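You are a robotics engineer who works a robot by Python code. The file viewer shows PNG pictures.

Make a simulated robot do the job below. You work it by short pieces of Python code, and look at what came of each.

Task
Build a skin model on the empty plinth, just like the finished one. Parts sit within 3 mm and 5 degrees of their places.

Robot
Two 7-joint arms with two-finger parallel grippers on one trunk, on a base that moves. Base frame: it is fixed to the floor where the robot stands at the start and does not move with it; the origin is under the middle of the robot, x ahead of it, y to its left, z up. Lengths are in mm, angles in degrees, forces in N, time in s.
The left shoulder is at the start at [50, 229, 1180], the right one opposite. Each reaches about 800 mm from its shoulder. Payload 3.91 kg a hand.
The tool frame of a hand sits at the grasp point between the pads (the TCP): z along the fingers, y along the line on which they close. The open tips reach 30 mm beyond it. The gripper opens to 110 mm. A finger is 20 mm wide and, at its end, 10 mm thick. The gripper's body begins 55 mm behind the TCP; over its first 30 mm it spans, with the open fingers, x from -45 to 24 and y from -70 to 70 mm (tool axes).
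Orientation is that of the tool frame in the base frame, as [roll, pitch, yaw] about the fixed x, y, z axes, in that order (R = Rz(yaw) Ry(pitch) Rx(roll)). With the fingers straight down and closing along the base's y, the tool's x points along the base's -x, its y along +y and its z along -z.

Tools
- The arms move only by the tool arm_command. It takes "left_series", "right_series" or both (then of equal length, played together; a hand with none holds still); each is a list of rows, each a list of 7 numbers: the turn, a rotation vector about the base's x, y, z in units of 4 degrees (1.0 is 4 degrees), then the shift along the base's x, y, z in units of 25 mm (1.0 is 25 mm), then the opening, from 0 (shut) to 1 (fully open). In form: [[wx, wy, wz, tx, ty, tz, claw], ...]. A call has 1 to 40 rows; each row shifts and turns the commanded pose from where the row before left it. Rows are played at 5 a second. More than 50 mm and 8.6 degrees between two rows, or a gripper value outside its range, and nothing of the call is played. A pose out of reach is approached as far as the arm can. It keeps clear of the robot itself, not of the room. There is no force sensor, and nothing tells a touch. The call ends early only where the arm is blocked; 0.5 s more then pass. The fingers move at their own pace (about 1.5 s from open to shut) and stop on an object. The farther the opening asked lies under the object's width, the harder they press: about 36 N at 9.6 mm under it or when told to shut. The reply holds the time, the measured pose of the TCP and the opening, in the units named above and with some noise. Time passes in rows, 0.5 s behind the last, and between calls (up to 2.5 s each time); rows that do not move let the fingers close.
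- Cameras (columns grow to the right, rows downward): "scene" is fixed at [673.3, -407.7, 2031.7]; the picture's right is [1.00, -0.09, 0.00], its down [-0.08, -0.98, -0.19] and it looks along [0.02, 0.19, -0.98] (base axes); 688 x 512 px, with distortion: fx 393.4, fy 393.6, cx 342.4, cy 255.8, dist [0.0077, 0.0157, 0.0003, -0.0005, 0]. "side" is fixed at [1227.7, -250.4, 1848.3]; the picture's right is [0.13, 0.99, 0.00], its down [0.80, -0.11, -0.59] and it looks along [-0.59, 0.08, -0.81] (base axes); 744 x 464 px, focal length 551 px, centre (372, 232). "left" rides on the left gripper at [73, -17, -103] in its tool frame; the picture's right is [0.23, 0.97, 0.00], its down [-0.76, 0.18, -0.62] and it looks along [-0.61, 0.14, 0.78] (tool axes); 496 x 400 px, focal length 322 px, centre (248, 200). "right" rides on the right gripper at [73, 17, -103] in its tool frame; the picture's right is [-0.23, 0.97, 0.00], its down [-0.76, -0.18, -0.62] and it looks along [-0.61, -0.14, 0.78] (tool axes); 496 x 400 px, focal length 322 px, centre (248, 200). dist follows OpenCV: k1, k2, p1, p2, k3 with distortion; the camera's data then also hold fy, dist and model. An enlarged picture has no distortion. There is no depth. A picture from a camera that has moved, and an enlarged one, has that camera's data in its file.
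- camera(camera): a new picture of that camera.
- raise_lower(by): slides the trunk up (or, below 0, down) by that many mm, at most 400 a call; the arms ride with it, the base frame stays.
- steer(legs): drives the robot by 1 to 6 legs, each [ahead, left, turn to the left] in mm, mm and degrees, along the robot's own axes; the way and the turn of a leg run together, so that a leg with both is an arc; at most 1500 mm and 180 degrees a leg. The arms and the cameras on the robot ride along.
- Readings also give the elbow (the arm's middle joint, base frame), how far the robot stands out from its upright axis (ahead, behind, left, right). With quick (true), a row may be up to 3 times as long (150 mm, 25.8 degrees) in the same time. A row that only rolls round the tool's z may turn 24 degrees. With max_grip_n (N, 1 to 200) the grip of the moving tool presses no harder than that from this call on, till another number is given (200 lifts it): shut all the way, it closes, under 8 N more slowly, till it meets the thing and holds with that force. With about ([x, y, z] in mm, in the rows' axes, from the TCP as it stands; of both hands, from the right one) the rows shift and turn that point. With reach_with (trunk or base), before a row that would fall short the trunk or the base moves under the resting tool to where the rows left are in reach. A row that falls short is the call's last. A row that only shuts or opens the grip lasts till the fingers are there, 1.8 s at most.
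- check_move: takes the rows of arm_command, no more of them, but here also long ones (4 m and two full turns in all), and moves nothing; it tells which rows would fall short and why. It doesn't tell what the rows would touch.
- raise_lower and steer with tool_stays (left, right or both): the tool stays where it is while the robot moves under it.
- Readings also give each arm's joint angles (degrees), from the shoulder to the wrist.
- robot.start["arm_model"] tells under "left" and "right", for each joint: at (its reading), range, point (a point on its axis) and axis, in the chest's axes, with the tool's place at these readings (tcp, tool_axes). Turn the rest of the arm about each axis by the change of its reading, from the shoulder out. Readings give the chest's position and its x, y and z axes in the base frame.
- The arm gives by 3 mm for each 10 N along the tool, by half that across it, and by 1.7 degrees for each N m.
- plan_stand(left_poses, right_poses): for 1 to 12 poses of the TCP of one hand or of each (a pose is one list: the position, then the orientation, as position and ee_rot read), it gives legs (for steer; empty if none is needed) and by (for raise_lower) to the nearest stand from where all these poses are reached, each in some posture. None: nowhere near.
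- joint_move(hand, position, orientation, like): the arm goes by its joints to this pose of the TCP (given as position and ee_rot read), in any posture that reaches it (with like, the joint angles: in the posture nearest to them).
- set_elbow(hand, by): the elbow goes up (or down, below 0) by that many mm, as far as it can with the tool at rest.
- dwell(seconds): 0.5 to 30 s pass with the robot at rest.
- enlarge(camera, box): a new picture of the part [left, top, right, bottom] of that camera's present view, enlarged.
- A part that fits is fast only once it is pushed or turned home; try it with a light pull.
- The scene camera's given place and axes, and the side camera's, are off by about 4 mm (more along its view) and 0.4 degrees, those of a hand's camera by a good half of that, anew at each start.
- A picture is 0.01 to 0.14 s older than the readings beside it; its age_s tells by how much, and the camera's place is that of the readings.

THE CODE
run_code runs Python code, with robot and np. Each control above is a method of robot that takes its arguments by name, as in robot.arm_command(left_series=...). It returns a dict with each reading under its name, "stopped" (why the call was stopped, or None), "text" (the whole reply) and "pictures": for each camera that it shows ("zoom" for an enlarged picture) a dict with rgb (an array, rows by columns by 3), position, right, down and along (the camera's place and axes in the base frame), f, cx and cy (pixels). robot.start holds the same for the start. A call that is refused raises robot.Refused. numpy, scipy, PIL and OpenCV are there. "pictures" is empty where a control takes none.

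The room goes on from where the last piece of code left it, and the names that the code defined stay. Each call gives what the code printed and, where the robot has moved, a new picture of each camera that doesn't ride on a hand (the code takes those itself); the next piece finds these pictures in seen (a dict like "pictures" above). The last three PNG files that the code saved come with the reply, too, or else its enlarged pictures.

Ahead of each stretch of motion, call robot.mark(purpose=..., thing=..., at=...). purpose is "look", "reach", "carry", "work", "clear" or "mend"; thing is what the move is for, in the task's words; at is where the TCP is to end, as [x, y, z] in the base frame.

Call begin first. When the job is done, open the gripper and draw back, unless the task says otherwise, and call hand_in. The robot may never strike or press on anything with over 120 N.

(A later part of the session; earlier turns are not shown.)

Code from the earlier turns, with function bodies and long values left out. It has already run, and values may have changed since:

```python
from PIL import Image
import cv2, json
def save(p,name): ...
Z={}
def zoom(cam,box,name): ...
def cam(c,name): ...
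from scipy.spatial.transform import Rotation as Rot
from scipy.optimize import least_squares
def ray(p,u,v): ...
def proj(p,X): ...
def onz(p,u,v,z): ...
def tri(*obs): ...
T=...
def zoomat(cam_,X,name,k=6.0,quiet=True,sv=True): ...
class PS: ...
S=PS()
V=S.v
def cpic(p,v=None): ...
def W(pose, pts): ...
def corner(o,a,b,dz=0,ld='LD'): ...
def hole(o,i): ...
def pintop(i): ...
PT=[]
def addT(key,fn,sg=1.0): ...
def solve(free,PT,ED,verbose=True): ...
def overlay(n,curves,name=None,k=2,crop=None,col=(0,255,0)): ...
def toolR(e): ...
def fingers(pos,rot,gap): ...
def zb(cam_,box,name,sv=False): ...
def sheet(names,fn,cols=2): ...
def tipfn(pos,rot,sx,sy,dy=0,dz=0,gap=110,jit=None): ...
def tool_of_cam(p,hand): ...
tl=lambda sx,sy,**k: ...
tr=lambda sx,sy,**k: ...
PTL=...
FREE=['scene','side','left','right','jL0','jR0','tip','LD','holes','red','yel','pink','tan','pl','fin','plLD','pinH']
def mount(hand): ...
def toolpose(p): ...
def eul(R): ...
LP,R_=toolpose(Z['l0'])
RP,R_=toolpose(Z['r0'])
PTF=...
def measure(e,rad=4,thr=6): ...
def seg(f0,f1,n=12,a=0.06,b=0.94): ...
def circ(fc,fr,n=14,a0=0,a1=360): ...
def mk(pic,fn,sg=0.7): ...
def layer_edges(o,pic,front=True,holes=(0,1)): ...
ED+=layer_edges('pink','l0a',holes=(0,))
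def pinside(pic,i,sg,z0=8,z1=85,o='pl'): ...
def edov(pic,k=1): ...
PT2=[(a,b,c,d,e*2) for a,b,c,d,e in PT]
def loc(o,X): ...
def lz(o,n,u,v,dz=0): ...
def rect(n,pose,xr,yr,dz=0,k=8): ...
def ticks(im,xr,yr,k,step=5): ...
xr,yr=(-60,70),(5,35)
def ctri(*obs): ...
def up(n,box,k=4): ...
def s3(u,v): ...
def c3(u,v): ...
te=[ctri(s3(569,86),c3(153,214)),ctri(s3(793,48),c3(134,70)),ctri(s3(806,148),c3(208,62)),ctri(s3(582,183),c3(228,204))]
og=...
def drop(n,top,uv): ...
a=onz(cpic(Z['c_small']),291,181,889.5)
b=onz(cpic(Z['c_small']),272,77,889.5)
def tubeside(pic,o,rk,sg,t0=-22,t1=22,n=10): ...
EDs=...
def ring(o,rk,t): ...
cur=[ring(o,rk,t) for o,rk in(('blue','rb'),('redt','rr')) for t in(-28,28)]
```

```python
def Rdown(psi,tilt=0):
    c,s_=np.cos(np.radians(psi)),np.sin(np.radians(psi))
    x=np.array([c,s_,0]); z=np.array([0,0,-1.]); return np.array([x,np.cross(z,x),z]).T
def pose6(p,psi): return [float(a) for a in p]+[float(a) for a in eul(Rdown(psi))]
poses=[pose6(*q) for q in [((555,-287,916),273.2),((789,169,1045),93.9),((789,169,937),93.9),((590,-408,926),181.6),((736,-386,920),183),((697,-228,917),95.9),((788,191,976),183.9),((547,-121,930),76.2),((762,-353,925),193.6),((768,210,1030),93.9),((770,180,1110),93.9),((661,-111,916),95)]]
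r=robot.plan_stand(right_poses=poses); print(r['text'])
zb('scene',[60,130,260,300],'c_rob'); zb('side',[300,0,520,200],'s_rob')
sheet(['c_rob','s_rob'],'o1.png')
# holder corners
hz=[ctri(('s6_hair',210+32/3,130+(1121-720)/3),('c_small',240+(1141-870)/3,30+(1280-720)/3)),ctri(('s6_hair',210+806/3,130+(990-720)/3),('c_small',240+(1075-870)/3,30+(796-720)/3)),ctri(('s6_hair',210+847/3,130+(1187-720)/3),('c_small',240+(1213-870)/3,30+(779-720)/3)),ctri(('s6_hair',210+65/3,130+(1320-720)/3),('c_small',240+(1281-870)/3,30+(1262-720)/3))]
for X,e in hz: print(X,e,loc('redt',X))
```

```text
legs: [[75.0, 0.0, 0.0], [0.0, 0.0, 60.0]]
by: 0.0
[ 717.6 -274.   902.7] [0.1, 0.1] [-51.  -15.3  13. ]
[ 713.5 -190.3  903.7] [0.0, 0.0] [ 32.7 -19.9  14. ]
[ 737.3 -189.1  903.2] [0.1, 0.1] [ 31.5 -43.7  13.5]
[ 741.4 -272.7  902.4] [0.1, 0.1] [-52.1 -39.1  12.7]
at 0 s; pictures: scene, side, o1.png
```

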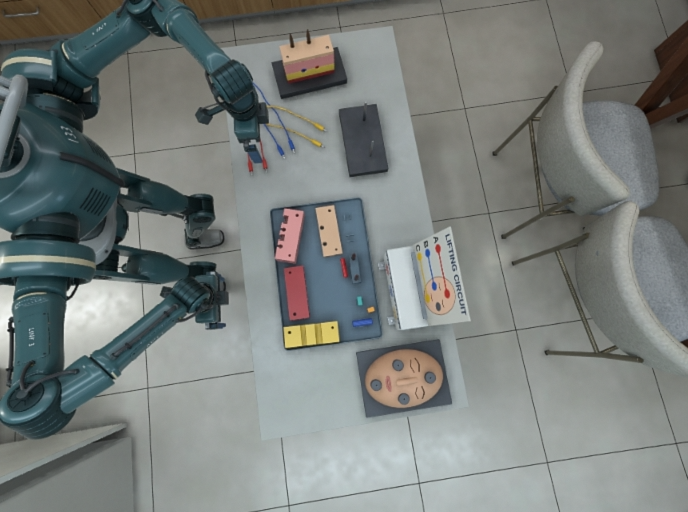

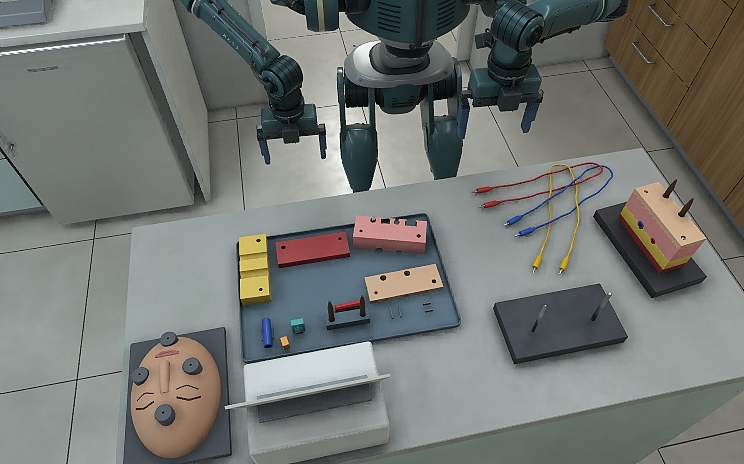

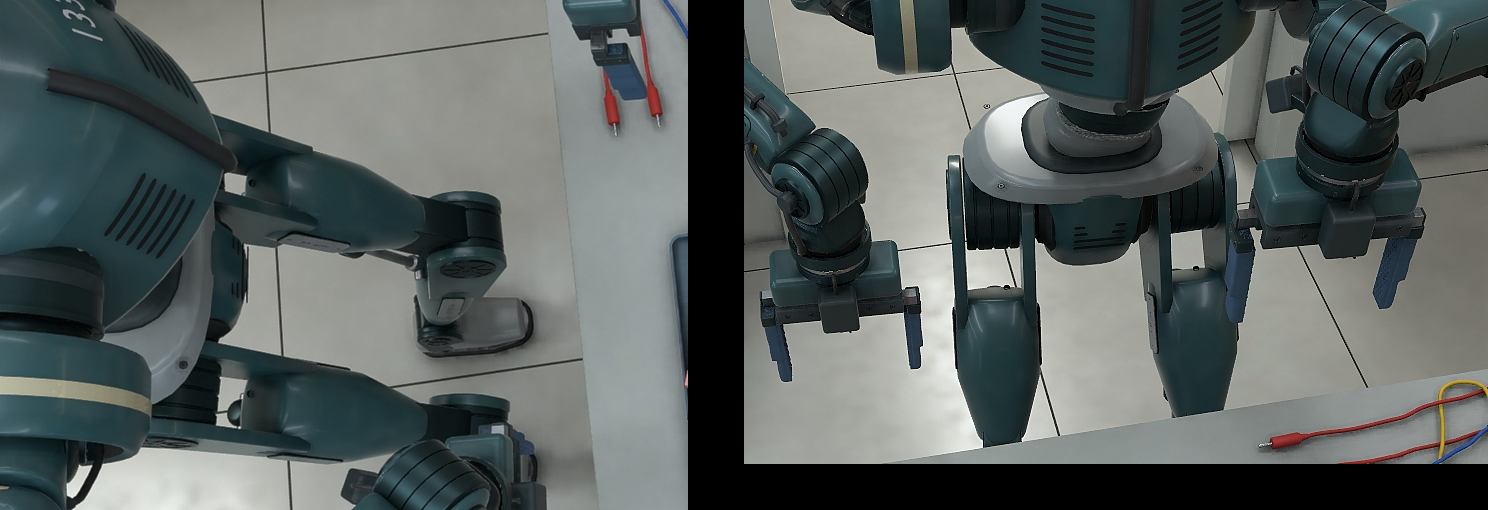

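```python
def ony(p,u,v,y):
    o,d=ray(p,u,v); return o+d*(y-o[1])/d[1]
c=cpic(Z['c_rob'])
print('L knee',ony(c,500,205,150),ony(c,503,265,75),'R knee',ony(c,509,400,-75),'pelvis',ony(c,248,280,0),'chest',ony(c,238,168,20),ony(c,214,210,0),'toe',onz(c,534,320,20))
print('table edge',onz(c,550,40,881),onz(c,596,490,881))
cr=cpic(Z['r0'])
for uv in[(50,135),(250,80),(450,22),(101,88),(140,48),(0,197),(250,135),(490,70),(0,210),(250,150),(490,84)]:
    print(uv,[onz(cr,*uv,z) for z in(881,)], (lambda o,d:o+d*(395-o[0])/d[0])(*ray(cr,*uv)))
AM=robot.start['arm_model']
def fk(hand,q):
    m=AM[hand]; R=np.eye(3); t=np.zeros(3); pts=[]; axs=[]
    for i in range(7):
        p=np.array(m['point'][i]); a=np.array(m['axis'][i]); a=a/np.linalg.norm(a)
        pts.append(R@p+t); axs.append(R@a)
        Ri=Rot.from_rotvec(a*np.radians(q[i]-m['at'][i])).as_matrix()
        t=t+R@(p-Ri@p); R=R@Ri
    return R@np.array(m['tcp'])+t,R@np.array(m['tool_axes']).T,np.array(pts),np.array(axs)
def ik(hand,base,p,R,q0,wq=0.02):
    Rb=Rot.from_euler('z',base[2],degrees=True).as_matrix(); o=np.array([base[0],base[1],base[3] if len(base)>3 else 1180])
    pl=Rb.T@(np.array(p,float)-o); Rl=Rb.T@R; rg=np.array(AM[hand]['range']); mid=rg.mean(1); hw=(rg[:,1]-rg[:,0])/2
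    def f(q):
        a,B,_,_=fk(hand,q)
        return np.r_[a-pl,np.degrees(Rot.from_matrix(B@Rl.T).as_rotvec())*3,wq*(q-q0)*0.3,1.5*((q-mid)/hw)**4]
    s=least_squares(f,np.clip(q0,rg[:,0]+.1,rg[:,1]-.1),bounds=(rg[:,0],rg[:,1]))
    return s.x,np.linalg.norm(s.fun[:6]),Rb@fk(hand,s.x)[2][3]+o
seq=[('red',(555,-287,916),273.2),('mid',(680,-60,1060),183),('plH',(789,169,1045),93.9),('plL',(789,169,937),93.9),('yel',(590,-408,926),181.6),('blue',(736,-386,920),183),('tube',(788,191,980),183.9),('redt',(697,-228,917),95.9),('pink',(547,-121,930),76.2),('or',(762,-353,925),193.6),('teal',(768,210,1030),93.9),('hair',(770,180,1110),130),('tan',(661,-111,916),95)]
for base in[(75,0,60),(130,60,40),(130,100,30),(150,130,20)]:
    q=np.array(AM['right']['at']); print(base)
    for n,p,psi in seq:
        q,e,el=ik('right',base,p,Rdown(psi),q); print('  ',n,np.round(q).astype(int),round(e,1),np.round(el).astype(int))
```

```text
L knee [212.1 150.  539.2] [207.1  75.  515.9] R knee [160.7 -75.  352.2] pelvis [  6.    0.  769.4] chest [ 133.4   20.  1029.6] [ 88.    0.  984.7] toe [105.5 128.9  20. ]
table edge [374.  198.6 881. ] [ 404.7 -275.2  881. ]
(50, 135) [array([ 362.4, -456.1,  881. ])] [ 395.  -528.9  786.9]
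(250, 80) [array([ 356.3, -298. ,  881. ])] [ 395.  -306.   759.9]
(450, 22) [array([ 349.7, -170.1,  881. ])] [395.  -90.8 724.4]
(101, 88) [array([ 338.4, -400.1,  881. ])] [ 395.  -523.8  644.5]
(140, 48) [array([ 320.6, -362.6,  881. ])] [ 395.  -528.8  413.8]
(0, 197) [array([ 405.9, -534.8,  881. ])] [ 395.  -512.2  901.1]
(250, 135) [array([ 396.7, -307.1,  881. ])] [ 395.  -306.8  884.5]
(490, 70) [array([ 386.1, -139.4,  881. ])] [ 395.  -126.7  861.3]
(0, 210) [array([ 418.9, -545.2,  881. ])] [ 395.  -498.5  920.8]
(250, 150) [array([ 409.5, -310. ,  881. ])] [ 395.  -306.9  907. ]
(490, 84) [array([ 396.2, -137.2,  881. ])] [ 395.  -138.8  883.4]
(75, 0, 60)
   red [-21 133 -95 119  61  29  -5] 0.0 [ 542 -131 1363]
   mid [ 39 123 -50 109 113 -77  49] 0.0 [ 486 -282 1310]
   plH [-50 129  24  60 128 -76 136] 0.0 [ 586  -45 1294]
   plL [-63 130  22  60 133 -62 134] 0.0 [ 596  -24 1254]
   yel [ -65   68   72    2   85 -107  -50] 108.4 [ 510 -293 1133]
   blue [ -46   50   87   62   50 -103  -15] 0.0 [ 451 -310 1053]
   tube [ 71  57 -57  57  72 -99  52] 0.0 [ 604  -44 1131]
   redt [ 60 125 -96  97 105 -59 111] 0.0 [ 457 -327 1258]
   pink [ -4 142 -69 137 123 -11 147] 0.1 [ 486 -155 1413]
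   or [-25 113 -87  61  27  55 121] 0.0 [ 575 -179 1273]
   teal [-55 133  28  60 129 -74 140] 0.0 [ 585  -18 1289]
   hair [-46 128  32  60 122 -87 104] 0.0 [ 581  -54 1308]
   tan [ -49   49   60  113   67 -103  131] 0.0 [ 444 -311 1047]
(130, 60, 40)
   red [ 32 134 -89 124 106 -35 -71] 0.0 [ 385 -334 1350]
   mid [  5 117 -11 113 113 -75  53] 0.0 [ 500 -291 1318]
   plH [-62 144  45  64 123 -77 141] 0.0 [ 606  -63 1289]
   plL [-66 147  30  69 131 -57 140] 10.4 [ 610  -46 1272]
   yel [ -55   38   80   98   64 -106   -7] 0.0 [ 302 -362 1043]
   blue [-40  62  61  70  64 -98  -7] 0.0 [ 440 -348 1075]
   tube [ 81  39 -75  61  79 -95  57] 0.0 [ 624  -60 1147]
   redt [ 60 109 -84 102  95 -67 116] 0.0 [ 453 -359 1224]
   pink [ 73 115 -93 141  80 -73 171] 0.0 [ 416 -375 1213]
   or [ 67 104 -89  69 103 -72 -10] 0.0 [ 474 -349 1202]
   teal [ 101   37 -103   63  100  -88  151] 0.0 [ 621  -53 1224]
   hair [ 112   40 -106   64  106  -95  112] 0.0 [ 614  -75 1267]
   tan [ 73 100 -89 117  85 -74 142] 0.0 [ 488 -342 1191]
(130, 100, 30)
   red [ 31 125 -77 118 104 -44 -72] 0.0 [ 351 -343 1320]
   mid [-18 120  11 106 115 -74  47] 0.0 [ 479 -271 1324]
   plH [-66 147  55  66 117 -75 140] 18.8 [ 582  -83 1279]
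   plL [-66 147  38  76 122 -52 141] 41.9 [ 584  -86 1274]
   yel [ -50   51   70   91   66 -103   -8] 0.0 [ 299 -359 1059]
   blue [-25  81  26  59  83 -86  -8] 0.0 [ 440 -340 1134]
   tube [ 85  27 -81  52  82 -93  50] 0.0 [ 596  -40 1159]
   redt [ 63  96 -79  95  92 -74 112] 0.0 [ 434 -347 1190]
   pink [ 62 105 -81 135  82 -73 166] 0.0 [ 394 -363 1211]
   or [ 60  88 -73  57  96 -79 -15] 0.0 [ 468 -326 1170]
   teal [  99   26 -100   55  100  -89  144] 0.0 [ 594  -35 1219]
   hair [ 109   29 -105   56  107  -95  106] 0.0 [ 585  -55 1267]
   tan [ 75  89 -89 110  85 -77 137] 0.0 [ 465 -329 1174]
(150, 130, 20)
   red [ 20 118 -60 115 104 -47 -73] 0.0 [ 338 -345 1306]
   mid [-33 126  26 103 117 -73  44] 0.0 [ 470 -260 1328]
   plH [-66 147  60  77 113 -68 143] 51.0 [ 563 -128 1281]
   plL [-66 147  44  85 114 -47 144] 74.5 [ 564 -130 1276]
   yel [-44  62  57  88  70 -98  -7] 0.0 [ 295 -362 1080]
   blue [-56 109  15  53 127 -65 -16] 0.0 [ 469 -307 1224]
   tube [-66 147  51  83 113 -53  55] 74.2 [ 564 -129 1278]
   redt [-36 109   7  91 108 -60 108] 0.0 [ 449 -315 1253]
   pink [ -2 106 -20 132  87 -63 164] 0.0 [ 398 -342 1259]
   or [ 59  73 -57  51  82 -87 -18] 0.0 [ 465 -310 1135]
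   teal [ 97  16 -97  51  98 -90 141] 0.0 [ 581  -26 1215]
   hair [ 108   18 -103   52  108  -95  102] 0.0 [ 572  -44 1268]
   tan [ 79  78 -91 107  84 -79 134] 0.0 [ 454 -322 1164]
at 0 s; pictures: none, as the robot has not moved
```

```python
def emu(hand,base,wps,p0,psi0):
    rows=[]; Rb=Rot.from_euler('z',-base[2],degrees=True).as_matrix(); p=np.array(p0,float); ps=psi0
    for X,psi in wps:
        Xl=Rb@(np.array(X,float)-[base[0],base[1],base[3] if len(base)>3 else 0]); pl=psi-base[2]
        n=1 if abs(pl-ps)<170 else 2
        for i in range(n): rows.append([0,0,(pl-ps)/4/n]+list((Xl-p)/25/n)+[1])
        p,ps=Xl,pl
    return robot.check_move(**{hand+'_series':[[float(a) for a in r] for r in rows]})
A=[((555,-287,1000),273.2),((555,-287,916),273.2),((555,-287,1020),273.2),((789,169,1050),93.9),((789,169,937),93.9),((789,169,1050),93.9),((590,-408,1020),181.6),((590,-408,926),181.6),((590,-408,1020),181.6),((789,169,1050),93.9),((789,169,960),93.9),((789,169,1050),93.9),((736,-386,1020),183),((736,-386,920),183)]
B=[((789,169,1050),183.9),((788,191,980),183.9),((789,169,1050),183.9),((547,-121,1020),76.2),((547,-121,930),76.2),((547,-121,1030),76.2),((789,169,1060),93.9),((762,-353,1020),193.6),((762,-353,925),193.6),((762,-353,1020),193.6),((768,210,1060),93.9),((661,-111,916),95),((770,180,1120),93.9)]
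for base in[(75,0,60),(75,25,52),(72,47,45),(85,100,30)]:
    for nm,wp in(('A',A),('B',B)):
        try: r=emu('right',base,wp,RP,180); print(base,nm,r['text'])
        except robot.Refused as e: print(base,nm,'REF',e)
```

```text
(75, 0, 60) A right hand would fall short: row 3, 4, 8, 10, 11 (row 3: joint 1, 6 at its end (1 is at the shoulder); short by 14.0 mm and 0.0 degrees; another posture of the arm reaches the last pose; with reach_with the robot looks for a place from which the rows are in reach)
(75, 0, 60) B every row is in reach
(75, 25, 52) A every row is in reach
(75, 25, 52) B every row is in reach
(72, 47, 45) A right hand would fall short: row 6, 7, 12 (row 6: joint 1, 2 at its end (1 is at the shoulder); short by 75.0 mm and 0.0 degrees; another posture of the arm reaches the last pose; with reach_with the robot looks for a place from which the rows are in reach)
(72, 47, 45) B right hand would fall short: row 2, 3, 11 (row 2: joint 1, 2 at its end (1 is at the shoulder); short by 55.0 mm and 0.0 degrees; another posture of the arm reaches the last pose; with reach_with the robot looks for a place from which the rows are in reach)
(85, 100, 30) A right hand would fall short: row 5, 6, 7, 8, 11, 12, 13, 14 (row 5: joint 1, 2 at its end (1 is at the shoulder); short by 61.0 mm and 21.0 degrees; another posture of the arm reaches the last pose; with reach_with the robot looks for a place from which the rows are in reach)
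(85, 100, 30) B right hand would fall short: row 1, 2, 3, 4, 7, 8, 11, 12, 13 (row 1: joint 1, 2 at its end (1 is at the shoulder); short by 61.0 mm and 5.0 degrees; another posture of the arm reaches the last pose; with reach_with the robot looks for a place from which the rows are in reach)
at 0 s; pictures: scene, side
```

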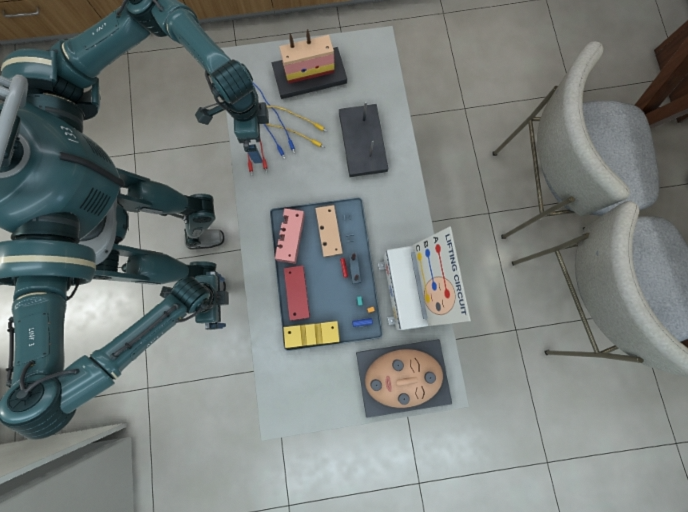

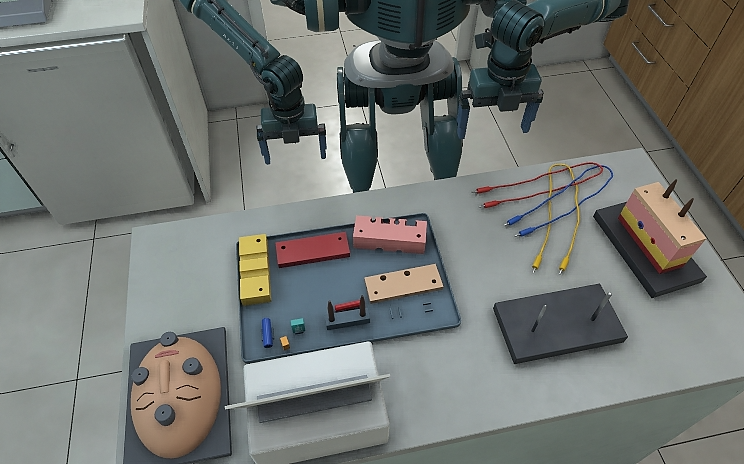

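```python
AL=[((555,-287,1000),273.2),((555,-287,916),273.2),((555,-287,1020),273.2),((789,169,1050),453.9),((789,169,937),453.9),((789,169,1050),453.9),((590,-408,1020),361.6),((590,-408,926),361.6),((590,-408,1020),361.6),((789,169,1050),273.9),((789,169,960),273.9),((789,169,1050),273.9),((736,-386,1020),183),((736,-386,920),183)]
BL=[((736,-386,1020),363),((788,191,1050),363.9),((788,191,980),363.9),((547,-121,1020),436.2),((547,-121,930),436.2),((547,-121,1030),436.2),((789,169,1060),453.9),((762,-353,1020),373.6),((762,-353,925),373.6),((768,210,1060),453.9),((661,-111,916),455),((770,180,1120),453.9)]
for base in[(105,-170,-60),(95,-207,-45),(105,-253,-30),(130,-280,-18)]:
    for nm,wp in(('A',AL),('B',BL)):
        try: r=emu('left',base,wp,LP,180); print(base,nm,r['text'][:170])
        except robot.Refused as e: print(base,nm,'REF',e)
for base in[(75,15,55),(75,35,52),(80,25,56),(75,25,49),(85,20,60),(85,45,60),(95,30,68)]:
    for nm,wp in(('A',A),('B',B)):
        try: r=emu('right',base,wp,RP,180); print('R',base,nm,r['text'][:170])
        except robot.Refused as e: print(base,nm,'REF',e)
print(onz(cpic(dict(robot.start['pictures']['scene'],cam='scene')),125,427,850))
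```

```text
(105, -170, -60) A every row is in reach
(105, -170, -60) B left hand would fall short: row 5, 6, 7 (row 5: joint 4 at its end (1 is at the shoulder); short by 9.0 mm and 2.0 degrees; another posture of the arm reaches the last po
(95, -207, -45) A every row is in reach
(95, -207, -45) B every row is in reach
(105, -253, -30) A every row is in reach
(105, -253, -30) B every row is in reach
(130, -280, -18) A every row is in reach
(130, -280, -18) B every row is in reach
R (75, 15, 55) A right hand would fall short: row 3, 4 (row 3: joint 1, 6 at its end (1 is at the shoulder); short by 7.0 mm and 0.0 degrees; another posture of the arm reaches the last p
R (75, 15, 55) B every row is in reach
R (75, 35, 52) A every row is in reach
R (75, 35, 52) B every row is in reach
R (80, 25, 56) A right hand would fall short: row 3, 4, 8, 10 (row 3: joint 1, 6 at its end (1 is at the shoulder); short by 11.0 mm and 0.0 degrees; another posture of the arm reaches th
R (80, 25, 56) B every row is in reach
R (75, 25, 49) A every row is in reach
R (75, 25, 49) B right hand would fall short: row 2 (row 2: joint 1, 2 at its end (1 is at the shoulder); short by 23.0 mm and 0.0 degrees; another posture of the arm reaches the last pos
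R (85, 20, 60) A right hand would fall short: row 3, 4, 8, 10, 11 (row 3: joint 1, 6 at its end (1 is at the shoulder); short by 17.0 mm and 0.0 degrees; another posture of the arm reache
R (85, 20, 60) B every row is in reach
R (85, 45, 60) A right hand would fall short: row 3, 4, 8, 10, 11 (row 3: joint 1, 6 at its end (1 is at the shoulder); short by 17.0 mm and 0.0 degrees; another posture of the arm reache
R (85, 45, 60) B right hand would fall short: row 6 (row 6: joint 1, 6 at its end (1 is at the shoulder); short by 10.0 mm and 0.0 degrees; another posture of the arm reaches the last pos
R (95, 30, 68) A right hand would fall short: row 1, 2, 3, 4, 8, 9, 10, 11 (row 1: joint 4 at its end (1 is at the shoulder); short by 385.0 mm and 18.0 degrees; another posture of the ar
R (95, 30, 68) B right hand would fall short: row 4, 5, 6, 7 (row 4: joint 2, 6 at its end (1 is at the shoulder); short by 54.0 mm and 15.0 degrees; another posture of the arm reaches th
[  47.5 -618.9  850. ]
at 0 s; pictures: scene, side
```

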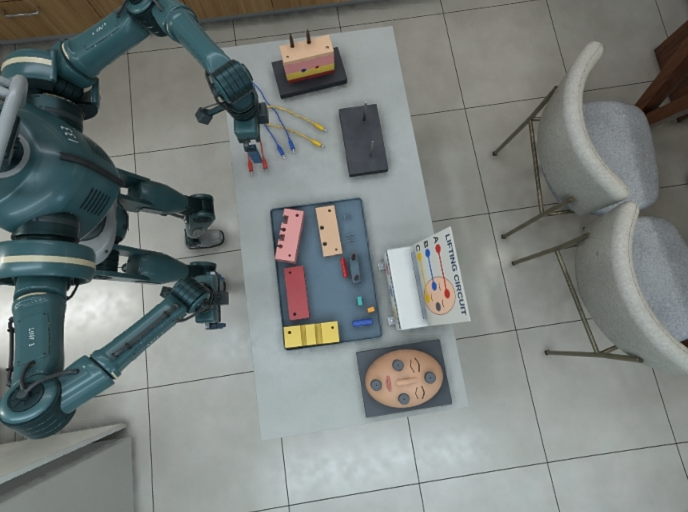

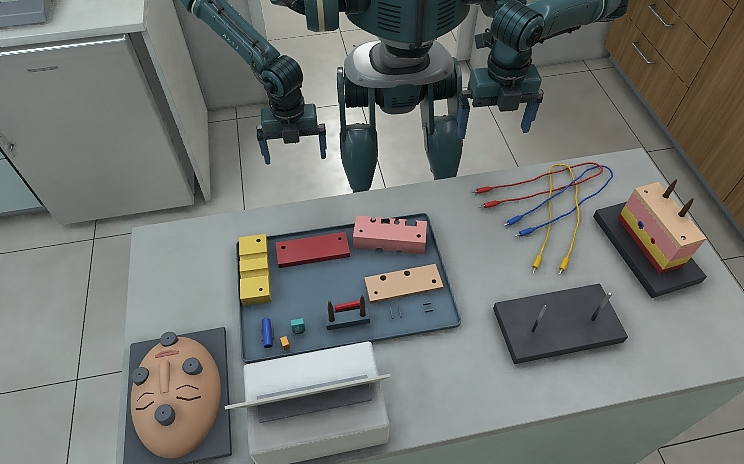

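```python
sd=cpic(dict(robot.start['pictures']['side'],cam='side')); sc=cpic(dict(robot.start['pictures']['scene'],cam='scene'))
print('fridge foot',onz(sd,193,205,0),onz(sd,208,200,0),onz(sd,60,223,0))
Z['sd0']=dict(robot.start['pictures']['side'],cam='side'); Z['sc0']=dict(robot.start['pictures']['scene'],cam='scene')
print('cab top',ctri(('sd0',144,27),('sc0',125,426)),'card',ctri(('sd0',390,375),('sc0',452,229)),ctri(('sd0',226,407),('sc0',470,321)))
def camof(p,R,hand='left'):
    t,M=mount(hand); A=R@M
    return cpic(dict(position=np.array(p)+R@t,right=A[:,0],down=A[:,1],along=A[:,2],f=321.8,cx=248,cy=200,cam=hand))
tg=W(V['fin'],[[42,28,-25],[-12,28,-22]]); nf=W(V['fin'],[0,1,0])-V['fin'][:3]
q0=np.array(AM['left']['at']); rg=np.array(AM['left']['range'])
from scipy.optimize import minimize
def cost(q):
    p,R,pts,_=fk('left',q); p=p+[0,0,1180]; c=camof(p,R); uv=proj(c,tg)
    d=c['position']-tg.mean(0); cs=d@nf/np.linalg.norm(d)
    h=lambda x:np.maximum(x,0)**2
    pen=(h(140-uv[:,0])+h(uv[:,0]-330)+h(25-uv[:,1])+h(uv[:,1]-220)).sum()*1e-3
    tips=p+np.array([[0,65,30],[0,-65,30]])@R.T
    pen+=h(1105-tips[:,2]).sum()*1e-2+h(35-q[3])*1e-2+h(R[2,2]+np.cos(np.radians(40)))*100+(h(rg[:,0]+12-q)+h(q-rg[:,1]+12)).sum()*1e-2
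    return -cs+pen+4e-6*((q-q0)**2).sum()
rs=[]
for k in range(8):
    r=minimize(cost,q0+np.random.RandomState(k).randn(7)*25+[0,40,0,-20,0,0,0],method='BFGS'); rs.append((r.fun,r.x))
for f_,q in sorted(rs,key=lambda a:a[0])[:4]:
    p,R,_,_=fk('left',q); p=p+[0,0,1180]; c=camof(p,R); d=c['position']-tg.mean(0)
    print(round(f_,3),np.round(q),p,eul(R),'z',np.round(R[:,2],2).tolist(),'cam',c['position'],'cos',round(d@nf/np.linalg.norm(d),2),proj(c,tg).ravel())
```

```text
fridge foot [-380.2 -822.     0. ] [-400.1 -758.7    0. ] [ -356.1 -1374.9     0. ]
cab top (array([ 262.5, -546.7, 1252.6]), [2.3, 2.3]) card (array([ 949.3, -191.5, 1140.7]), [3.2, 3.2]) (array([ 961.9, -406.7, 1137.7]), [0.9, 0.9])
-0.677 [116.  77. -91.  35. -78.  81.  17.] [ 444.   729.8 1165.7] [142.8 -16.2  64.8] z [0.64, -0.06, -0.76] cam [ 399.3  807.5 1250.4] cos 0.78 [330.2 194.4 310.7 220. ]
-0.472 [ 128.   77. -111.   39.  -56.  103. -160.] [ 409.9  633.9 1169.2] [-140.3   -6.  -133. ] z [0.41, -0.49, -0.76] cam [ 331.   620.8 1263.1] cos 0.5 [140.   53.4 158.8  24.7]
-0.472 [ 128.   77. -111.   39.  -56.  103. -160.] [ 409.9  633.9 1169.2] [-140.3   -6.  -133. ] z [0.41, -0.49, -0.76] cam [ 331.   620.8 1263.1] cos 0.5 [140.   53.4 158.8  24.7]
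-0.472 [ 128.   77. -111.   39.  -56.  103. -160.] [ 409.9  633.9 1169.2] [-140.3   -6.  -133. ] z [0.41, -0.49, -0.76] cam [ 331.   620.8 1263.1] cos 0.5 [140.   53.4 158.8  24.7]
at 0 s; pictures: none, as the robot has not moved
```

```python
zb('side',[0,0,372,232],'s_cab'); zb('scene',[0,362,200,512],'c_cab')
sheet(['s_cab','c_cab'],'o1.png')
print('wood cab',onz(sd,607,55,0),onz(sd,744,285,0))
```

```text
wood cab [-1152.7  1360.6     0. ] [ 317.9 1326.4    0. ]
at 0 s; pictures: o1.png
```

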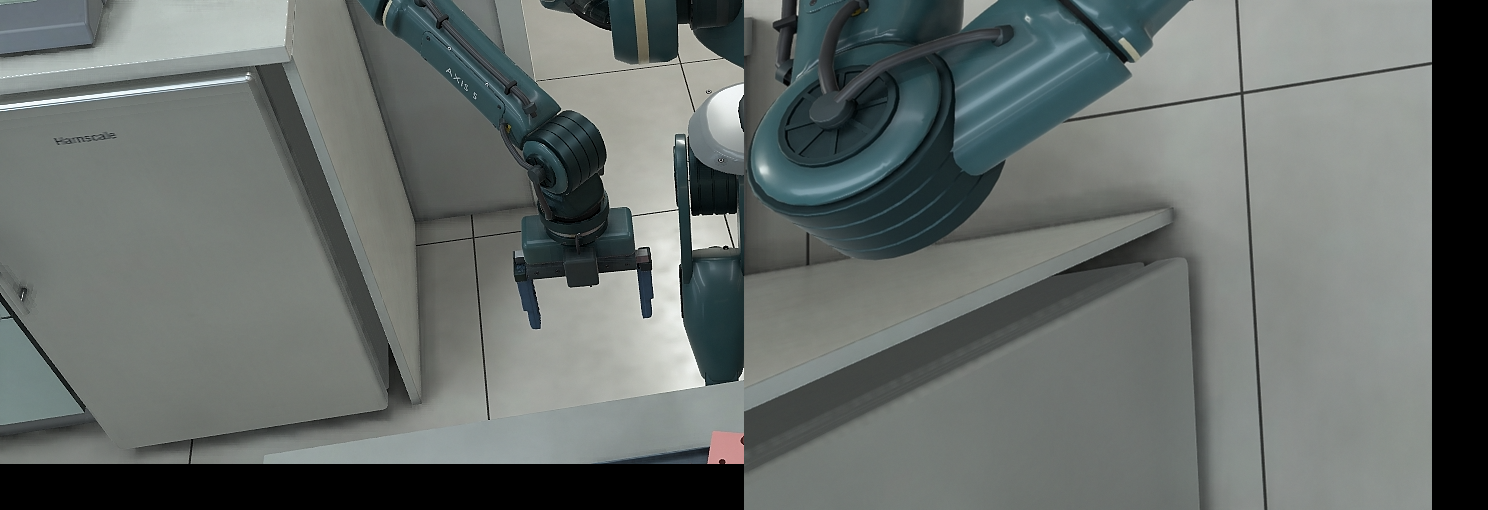

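```python
def prof(n,ramp=3):
    i=np.arange(n)+0.5; r=min(ramp,n/2); w=np.minimum(np.minimum(i,n-i)/r,1); w=np.sin(w*np.pi/2)**1.5; return w/w.sum()
G={'claw':1.0}
def build(moves,claws=()):
    # moves: (start,n,dpos,rotvec_deg); claws: (start,n,gap_mm)
    N=max([m[0]+m[1] for m in moves]+[c[0]+c[1] for c in claws]); rows=np.zeros((N,7)); rows[:,6]=G['claw']
    for s0,n,dp,dr in moves:
        w=prof(n)[:,None]
        if dp is not None: rows[s0:s0+n,3:6]+=w*np.array(dp,float)/25
        if dr is not None: rows[s0:s0+n,0:3]+=w*np.array(dr,float)/4
    c0=G['claw']
    for s0,n,g in claws:
        c1=g/110; rows[s0:s0+n,6]=np.linspace(c0,c1,n+1)[1:]; rows[s0+n:,6]=c1; c0=c1
    a=np.linalg.norm(rows[:,3:6],axis=1).max()*25; b=np.linalg.norm(rows[:,:3],axis=1).max()*4
    assert a<49.5 and b<8.5 and N<=40,(a,b,N)
    return rows
def now(name='now'):
    p=robot.camera(camera='left')['pictures']['left']; p['cam']='left'; Z[name]=p
    return toolpose(p)
def psi_of(R): return np.degrees(np.arctan2(R[1,0],R[0,0]))%360
def rv(R1,R0): return np.degrees(Rot.from_matrix(R1@R0.T).as_rotvec())
def status(r,name='now'):
    p,R=now(name); G['p'],G['R']=p,R
    print('t',r['clock'],'stop',r['stopped'],'TCP',np.round(p,2).tolist(),'psi',round(psi_of(R),2),'lean',np.round(np.degrees(R[:2,2]),2).tolist(),'read',r['left_position'],'gap',r['left_finger_gap'],'q',np.round(r['left_joint angles']).astype(int).tolist(),'elbow',r['left_elbow'],'chest',r['chest position'])
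    G['r']=r
def run(rows,name='now',chk=True,**kw):
    L=[[float(a) for a in r] for r in rows]
    if chk:
        c=robot.check_move(left_series=L)
        if 'every row is in reach' not in c['text']: print('NOT RUN:',c['text']); return None
    r=robot.arm_command(left_series=L,**kw); G['claw']=float(rows[-1][6])
    if r['stopped']: print(r['text'])
    status(r,name); return r
p0,R0=now(); pl=np.array([409.9,633.9,1169.2]); Rl=toolR([-140.3,-6,-133])
rows=build([(0,16,pl-p0,rv(Rl,R0))])
robot.mark(purpose='look',thing='front of the finished skin model',at=pl.tolist())
r=run(rows,'l1')
c=cpic(Z['l1']); uv=proj(c,W(V['fin'],[0,28,-35])); print(uv)
save(Z['l1'],'l1.png')
zb('left',[uv[0]-70,max(0,uv[1]-56),uv[0]+70,max(0,uv[1]-56)+113],'l1a',True)
```

```text
t 3.7 stop None TCP [409.46, 632.68, 1169.34] psi 226.98 lean [23.57, -28.42] read [409.0, 633.1, 1168.7] gap 110.2 q [107, 77, -78, 40, -69, 107, -158] elbow [131.7, 526.7, 1210.9] chest [0.9, -0.5, 1183.0]
[162.4  34.1]
at 4 s; pictures: scene, side, l1.png, l1a.png
```

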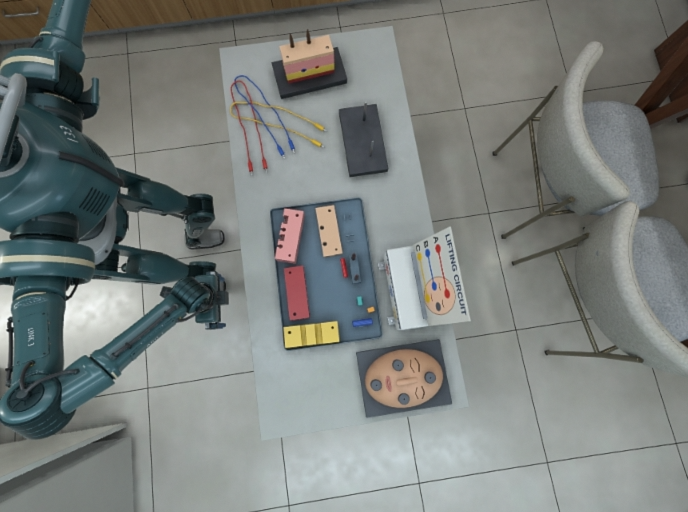

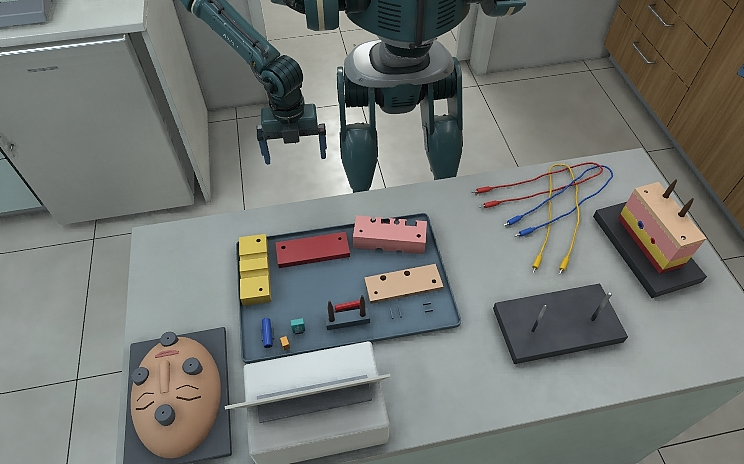

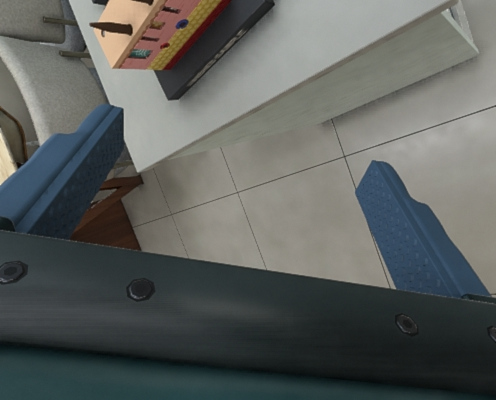

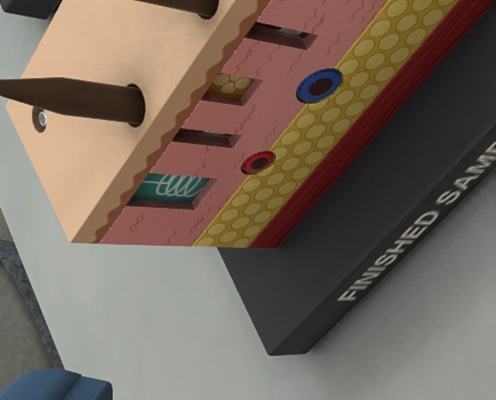

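```python
zb('left',[112,0,195,67],'l1b')
def rectF(n,pose,xr,zr,y=28,k=8):
    xs=np.arange(xr[1],xr[0],-1/k); zs=np.arange(zr[1],zr[0],-1/k)
    X,Zz=np.meshgrid(xs,zs); q=proj(cpic(Z[n]),W(pose,np.stack([X,X*0+y,Zz],-1).reshape(-1,3))).reshape(X.shape+(2,))
    im=cv2.remap(np.asarray(Z[n]['rgb']).astype('uint8'),(q[...,0]-.5).astype('float32'),(q[...,1]-.5).astype('float32'),cv2.INTER_CUBIC)
    for z in range(int(np.ceil(zr[0]/10))*10,int(zr[1])+1,10):
        u=int((zr[1]-z)*k); cv2.line(im,(0,u),(12,u),(255,255,255),1); cv2.putText(im,str(z),(14,u+4),0,.4,(255,255,255),1)
    return im
S.add('jL1',[0]*6,[.3,.3,.3,.05,.05,.05])
for n in('l1','l1a','l1b'): Z[n]['jit']='jL1'
print(proj(cpic(Z['l1a']),corner('fin',1,1)(V)),proj(cpic(Z['l1a']),corner('fin',1,-1)(V)),proj(cpic(Z['l1a']),hole('fin',0)(V)))
Image.fromarray(rectF('l1b',V['fin'],(-50,80),(-90,10))).save('o1.png')
```

```text
[ 71.2 245.6] [  5.8 108.4] [ 40.1 120.7]
at 4 s; pictures: o1.png
```

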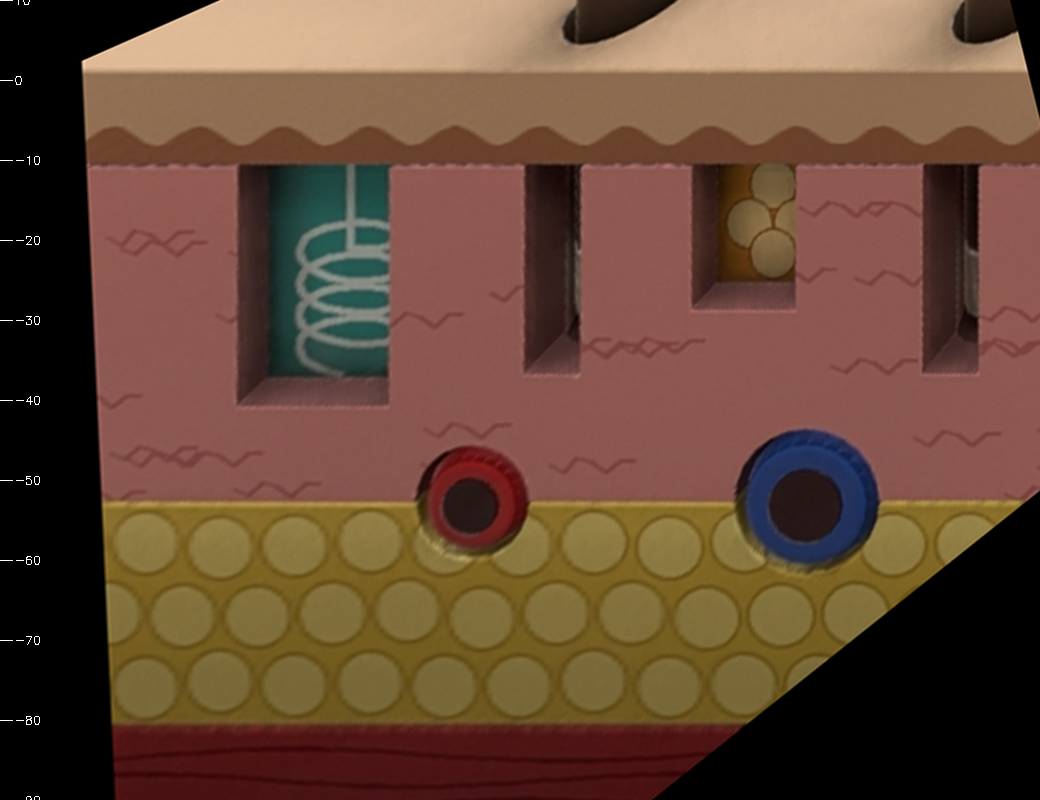

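```python
PTL+=[('l1a',73,243,corner('fin',1,1),2),('l1a',7,107,corner('fin',1,-1),2)]
h=-38; tgt=np.array([100,-225.]); a=np.radians(h/2)
leg=np.array([[np.cos(-a),-np.sin(-a)],[np.sin(-a),np.cos(-a)]])@tgt/(np.sin(a)/a); print(leg)
robot.mark(purpose='reach',thing='red bottom layer of the skin model (stand for tray and plinth)',at=[813,22,1169])
r=robot.steer(legs=[[float(leg[0]),float(leg[1]),h]]); print(r['text']); status(r,'l2'); save(Z['l2'],'l2.png')
```

```text
[ 170.9 -183.5]
clock: 5.8
left_position: [813.6, 18.3, 1169.5]
left_ee_rot: [-140.5, -6.1, -171.0]
left_finger_gap: 110.2
left_joint angles: [107.3, 77.3, -77.7, 39.7, -68.8, 107.0, -157.6]
left_elbow: [528.2, 108.9, 1214.5]
right_position: [199.6, -688.1, 999.7]
right_ee_rot: [179.8, -0.1, 142.2]
right_finger_gap: 109.9
right_joint angles: [-32.5, 123.1, 21.9, 124.3, 106.3, -63.0, 45.8]
right_elbow: [-73.4, -706.6, 1320.4]
trunk travel left (down, up): [-403.0, 100.0]
robot x, y, heading: [100.1, -226.6, -38.2]
stands out: [469.0, 295.0, 784.0, 561.0]
chest position: [99.7, -227.2, 1182.7]
chest axes: [[0.7883, -0.6153, -0.0014], [0.6153, 0.7883, 0.0012], [0.0004, -0.0019, 1.0]]
t 5.8 stop None TCP [812.87, 18.74, 1168.58] psi 188.99 lean [1.02, -36.71] read [813.6, 18.3, 1169.5] gap 110.2 q [107, 77, -78, 40, -69, 107, -158] elbow [528.2, 108.9, 1214.5] chest [99.7, -227.2, 1182.7]
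at 6 s; pictures: scene, side, l2.png
```

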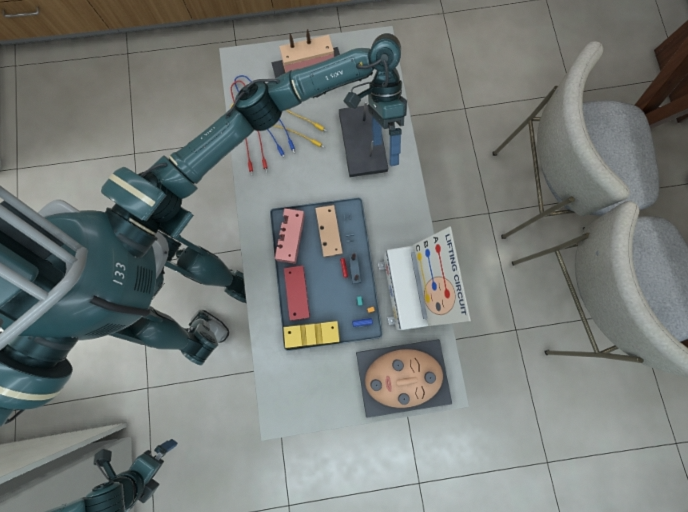

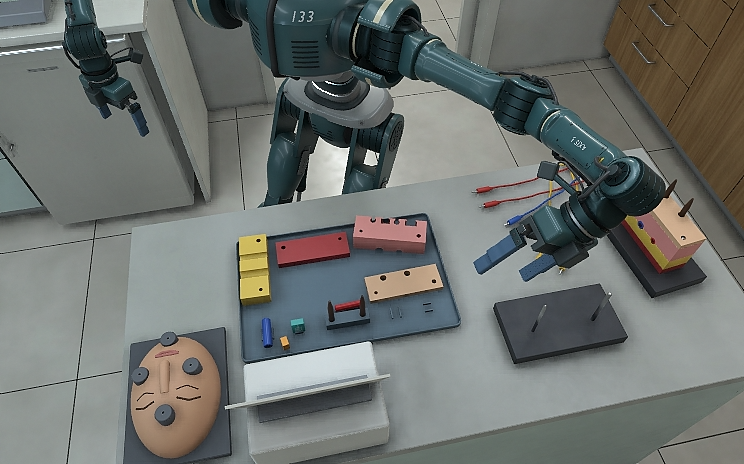

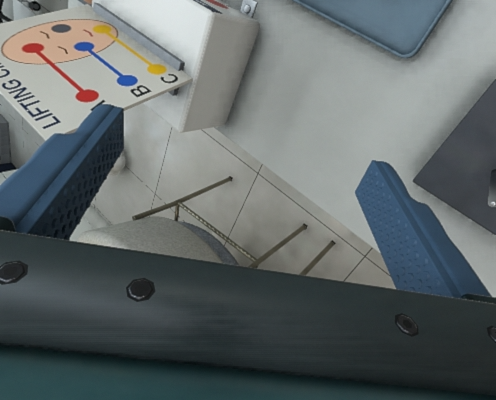

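```python
def hand_zoom(tag,p):
    zoomat('side',p,'s6_'+tag,k=5,sv=False); zoomat('scene',p,'c6_'+tag,k=5,sv=False)
hand_zoom('H2',G['p']); TP={'l2':(G['p'].copy(),G['R'].copy())}
d=np.array([np.cos(np.radians(125)),np.sin(np.radians(125)),0])*200/25
print(robot.check_move(left_series=[[0,0,0,float(d[0]),float(d[1]),0,1]])['text'][:80])
for off in(0,2,5):
    c=camof([0,0,0],np.eye(3)); print(off,proj(c,[[60-off,12,16],[64.6-off,12,16],[-60-off,12,16]]).ravel())
p0,R0=now(); g=W(V['red'],[2,0,0]); pre=np.r_[g[:2],V['red'][2]+55]; Rt=Rdown(V['red'][3])
d=pre-p0
rows=build([(0,15,[d[0],d[1],0],rv(Rt,R0)),(3,15,[0,0,d[2]],None)],[(4,8,68)])
print(robot.check_move(left_series=rows.tolist())['text'])
FL=fingers(G['p'],eul(G['R']),110)
sheet([overlay('s6_H2',FL,k=2,crop=(150,60,600,400)),overlay('c6_H2',FL,k=2,crop=(150,100,550,440))],'o1.png')
```

```text
every row is in reach
0 [330.8  22.3 336.5   5.7 246.5 266.1]
2 [328.4  29.2 334.   13.  245.7 268.4]
5 [324.9  39.2 330.3  23.7 244.5 271.9]
every row is in reach
at 6 s; pictures: scene, side, o1.png
```

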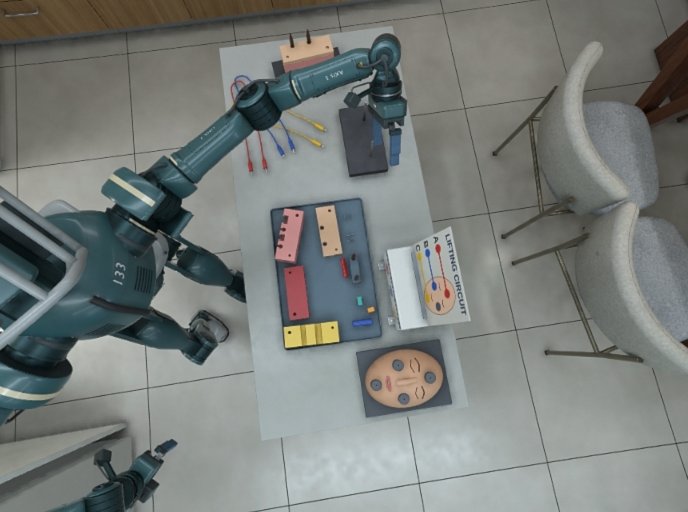

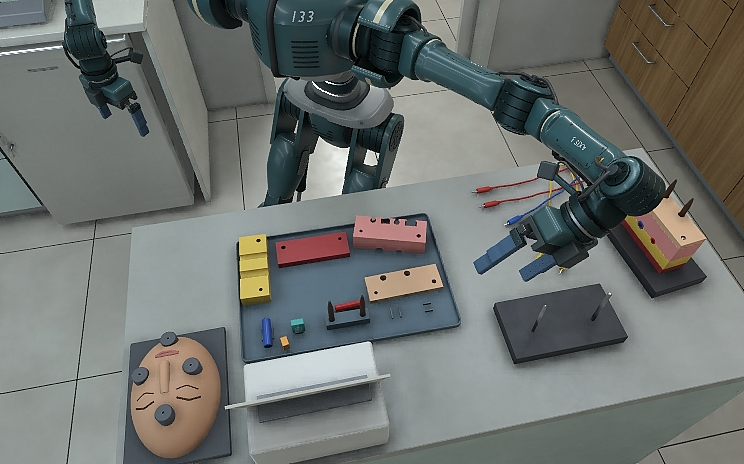

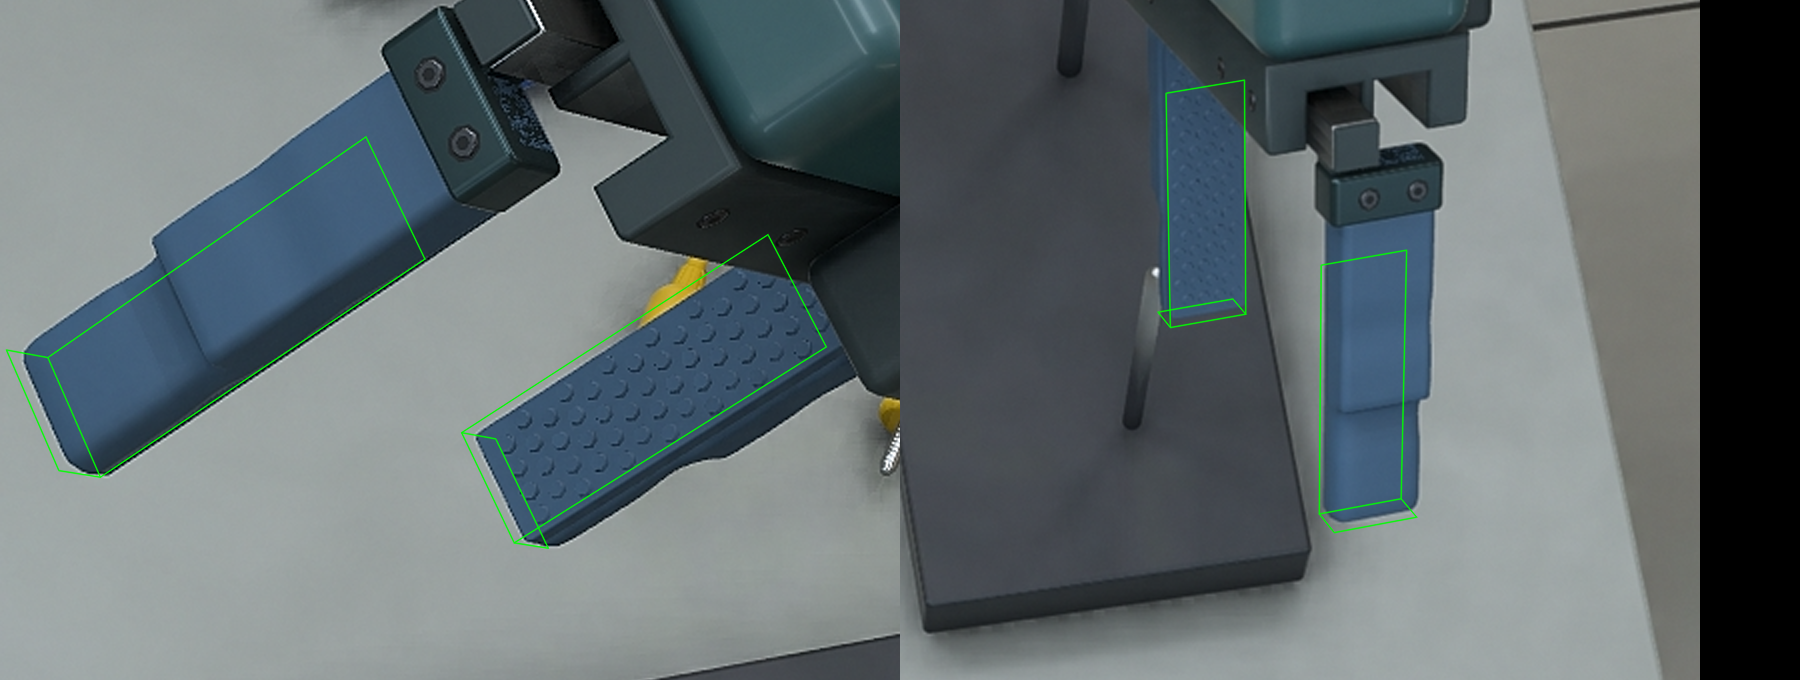

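```python
S.add('jL2',[0]*6,[.3,.3,.3,.05,.05,.05]); p2,R2=TP['l2']
PTF+=[('s6_H2',387,278,tipfn(p2,eul(R2),1,1,jit='jL2'),1.5),('s6_H2',412.5,330.5,tipfn(p2,eul(R2),-1,1,jit='jL2'),1.5)]
robot.mark(purpose='reach',thing='red bottom layer',at=[float(g[0]),float(g[1]),917.0])
r=run(rows,'l3'); print(pre)
def box3(o,h,L=75,D=28,v=None):
    ps=V[o] if isinstance(o,str) else o
    t=np.array([[L,D,0],[L,-D,0],[-L,-D,0],[-L,D,0],[L,D,0]],float)
    return [W(ps,t)]+([W(ps,t-[0,0,h])] if h else [])
def holes3(o): return [circ(hole(o,i),lambda v,i=i:v['hr'][i],24,0,375)(V) for i in(0,1)]
overlay('l3',box3('red',0)+holes3('red')+box3('pink',0)+holes3('pink'),'o1.png')
```

```text
t 9.6 stop None TCP [555.62, -287.83, 955.63] psi 273.19 lean [0.09, 0.05] read [554.4, -286.0, 956.4] gap 67.5 q [89, 58, -95, 118, -93, 85, 12] elbow [579.7, 9.8, 1173.8] chest [99.6, -225.5, 1177.8]
[ 555.1 -288.9  954.6]
at 10 s; pictures: scene, side, o1.png
```

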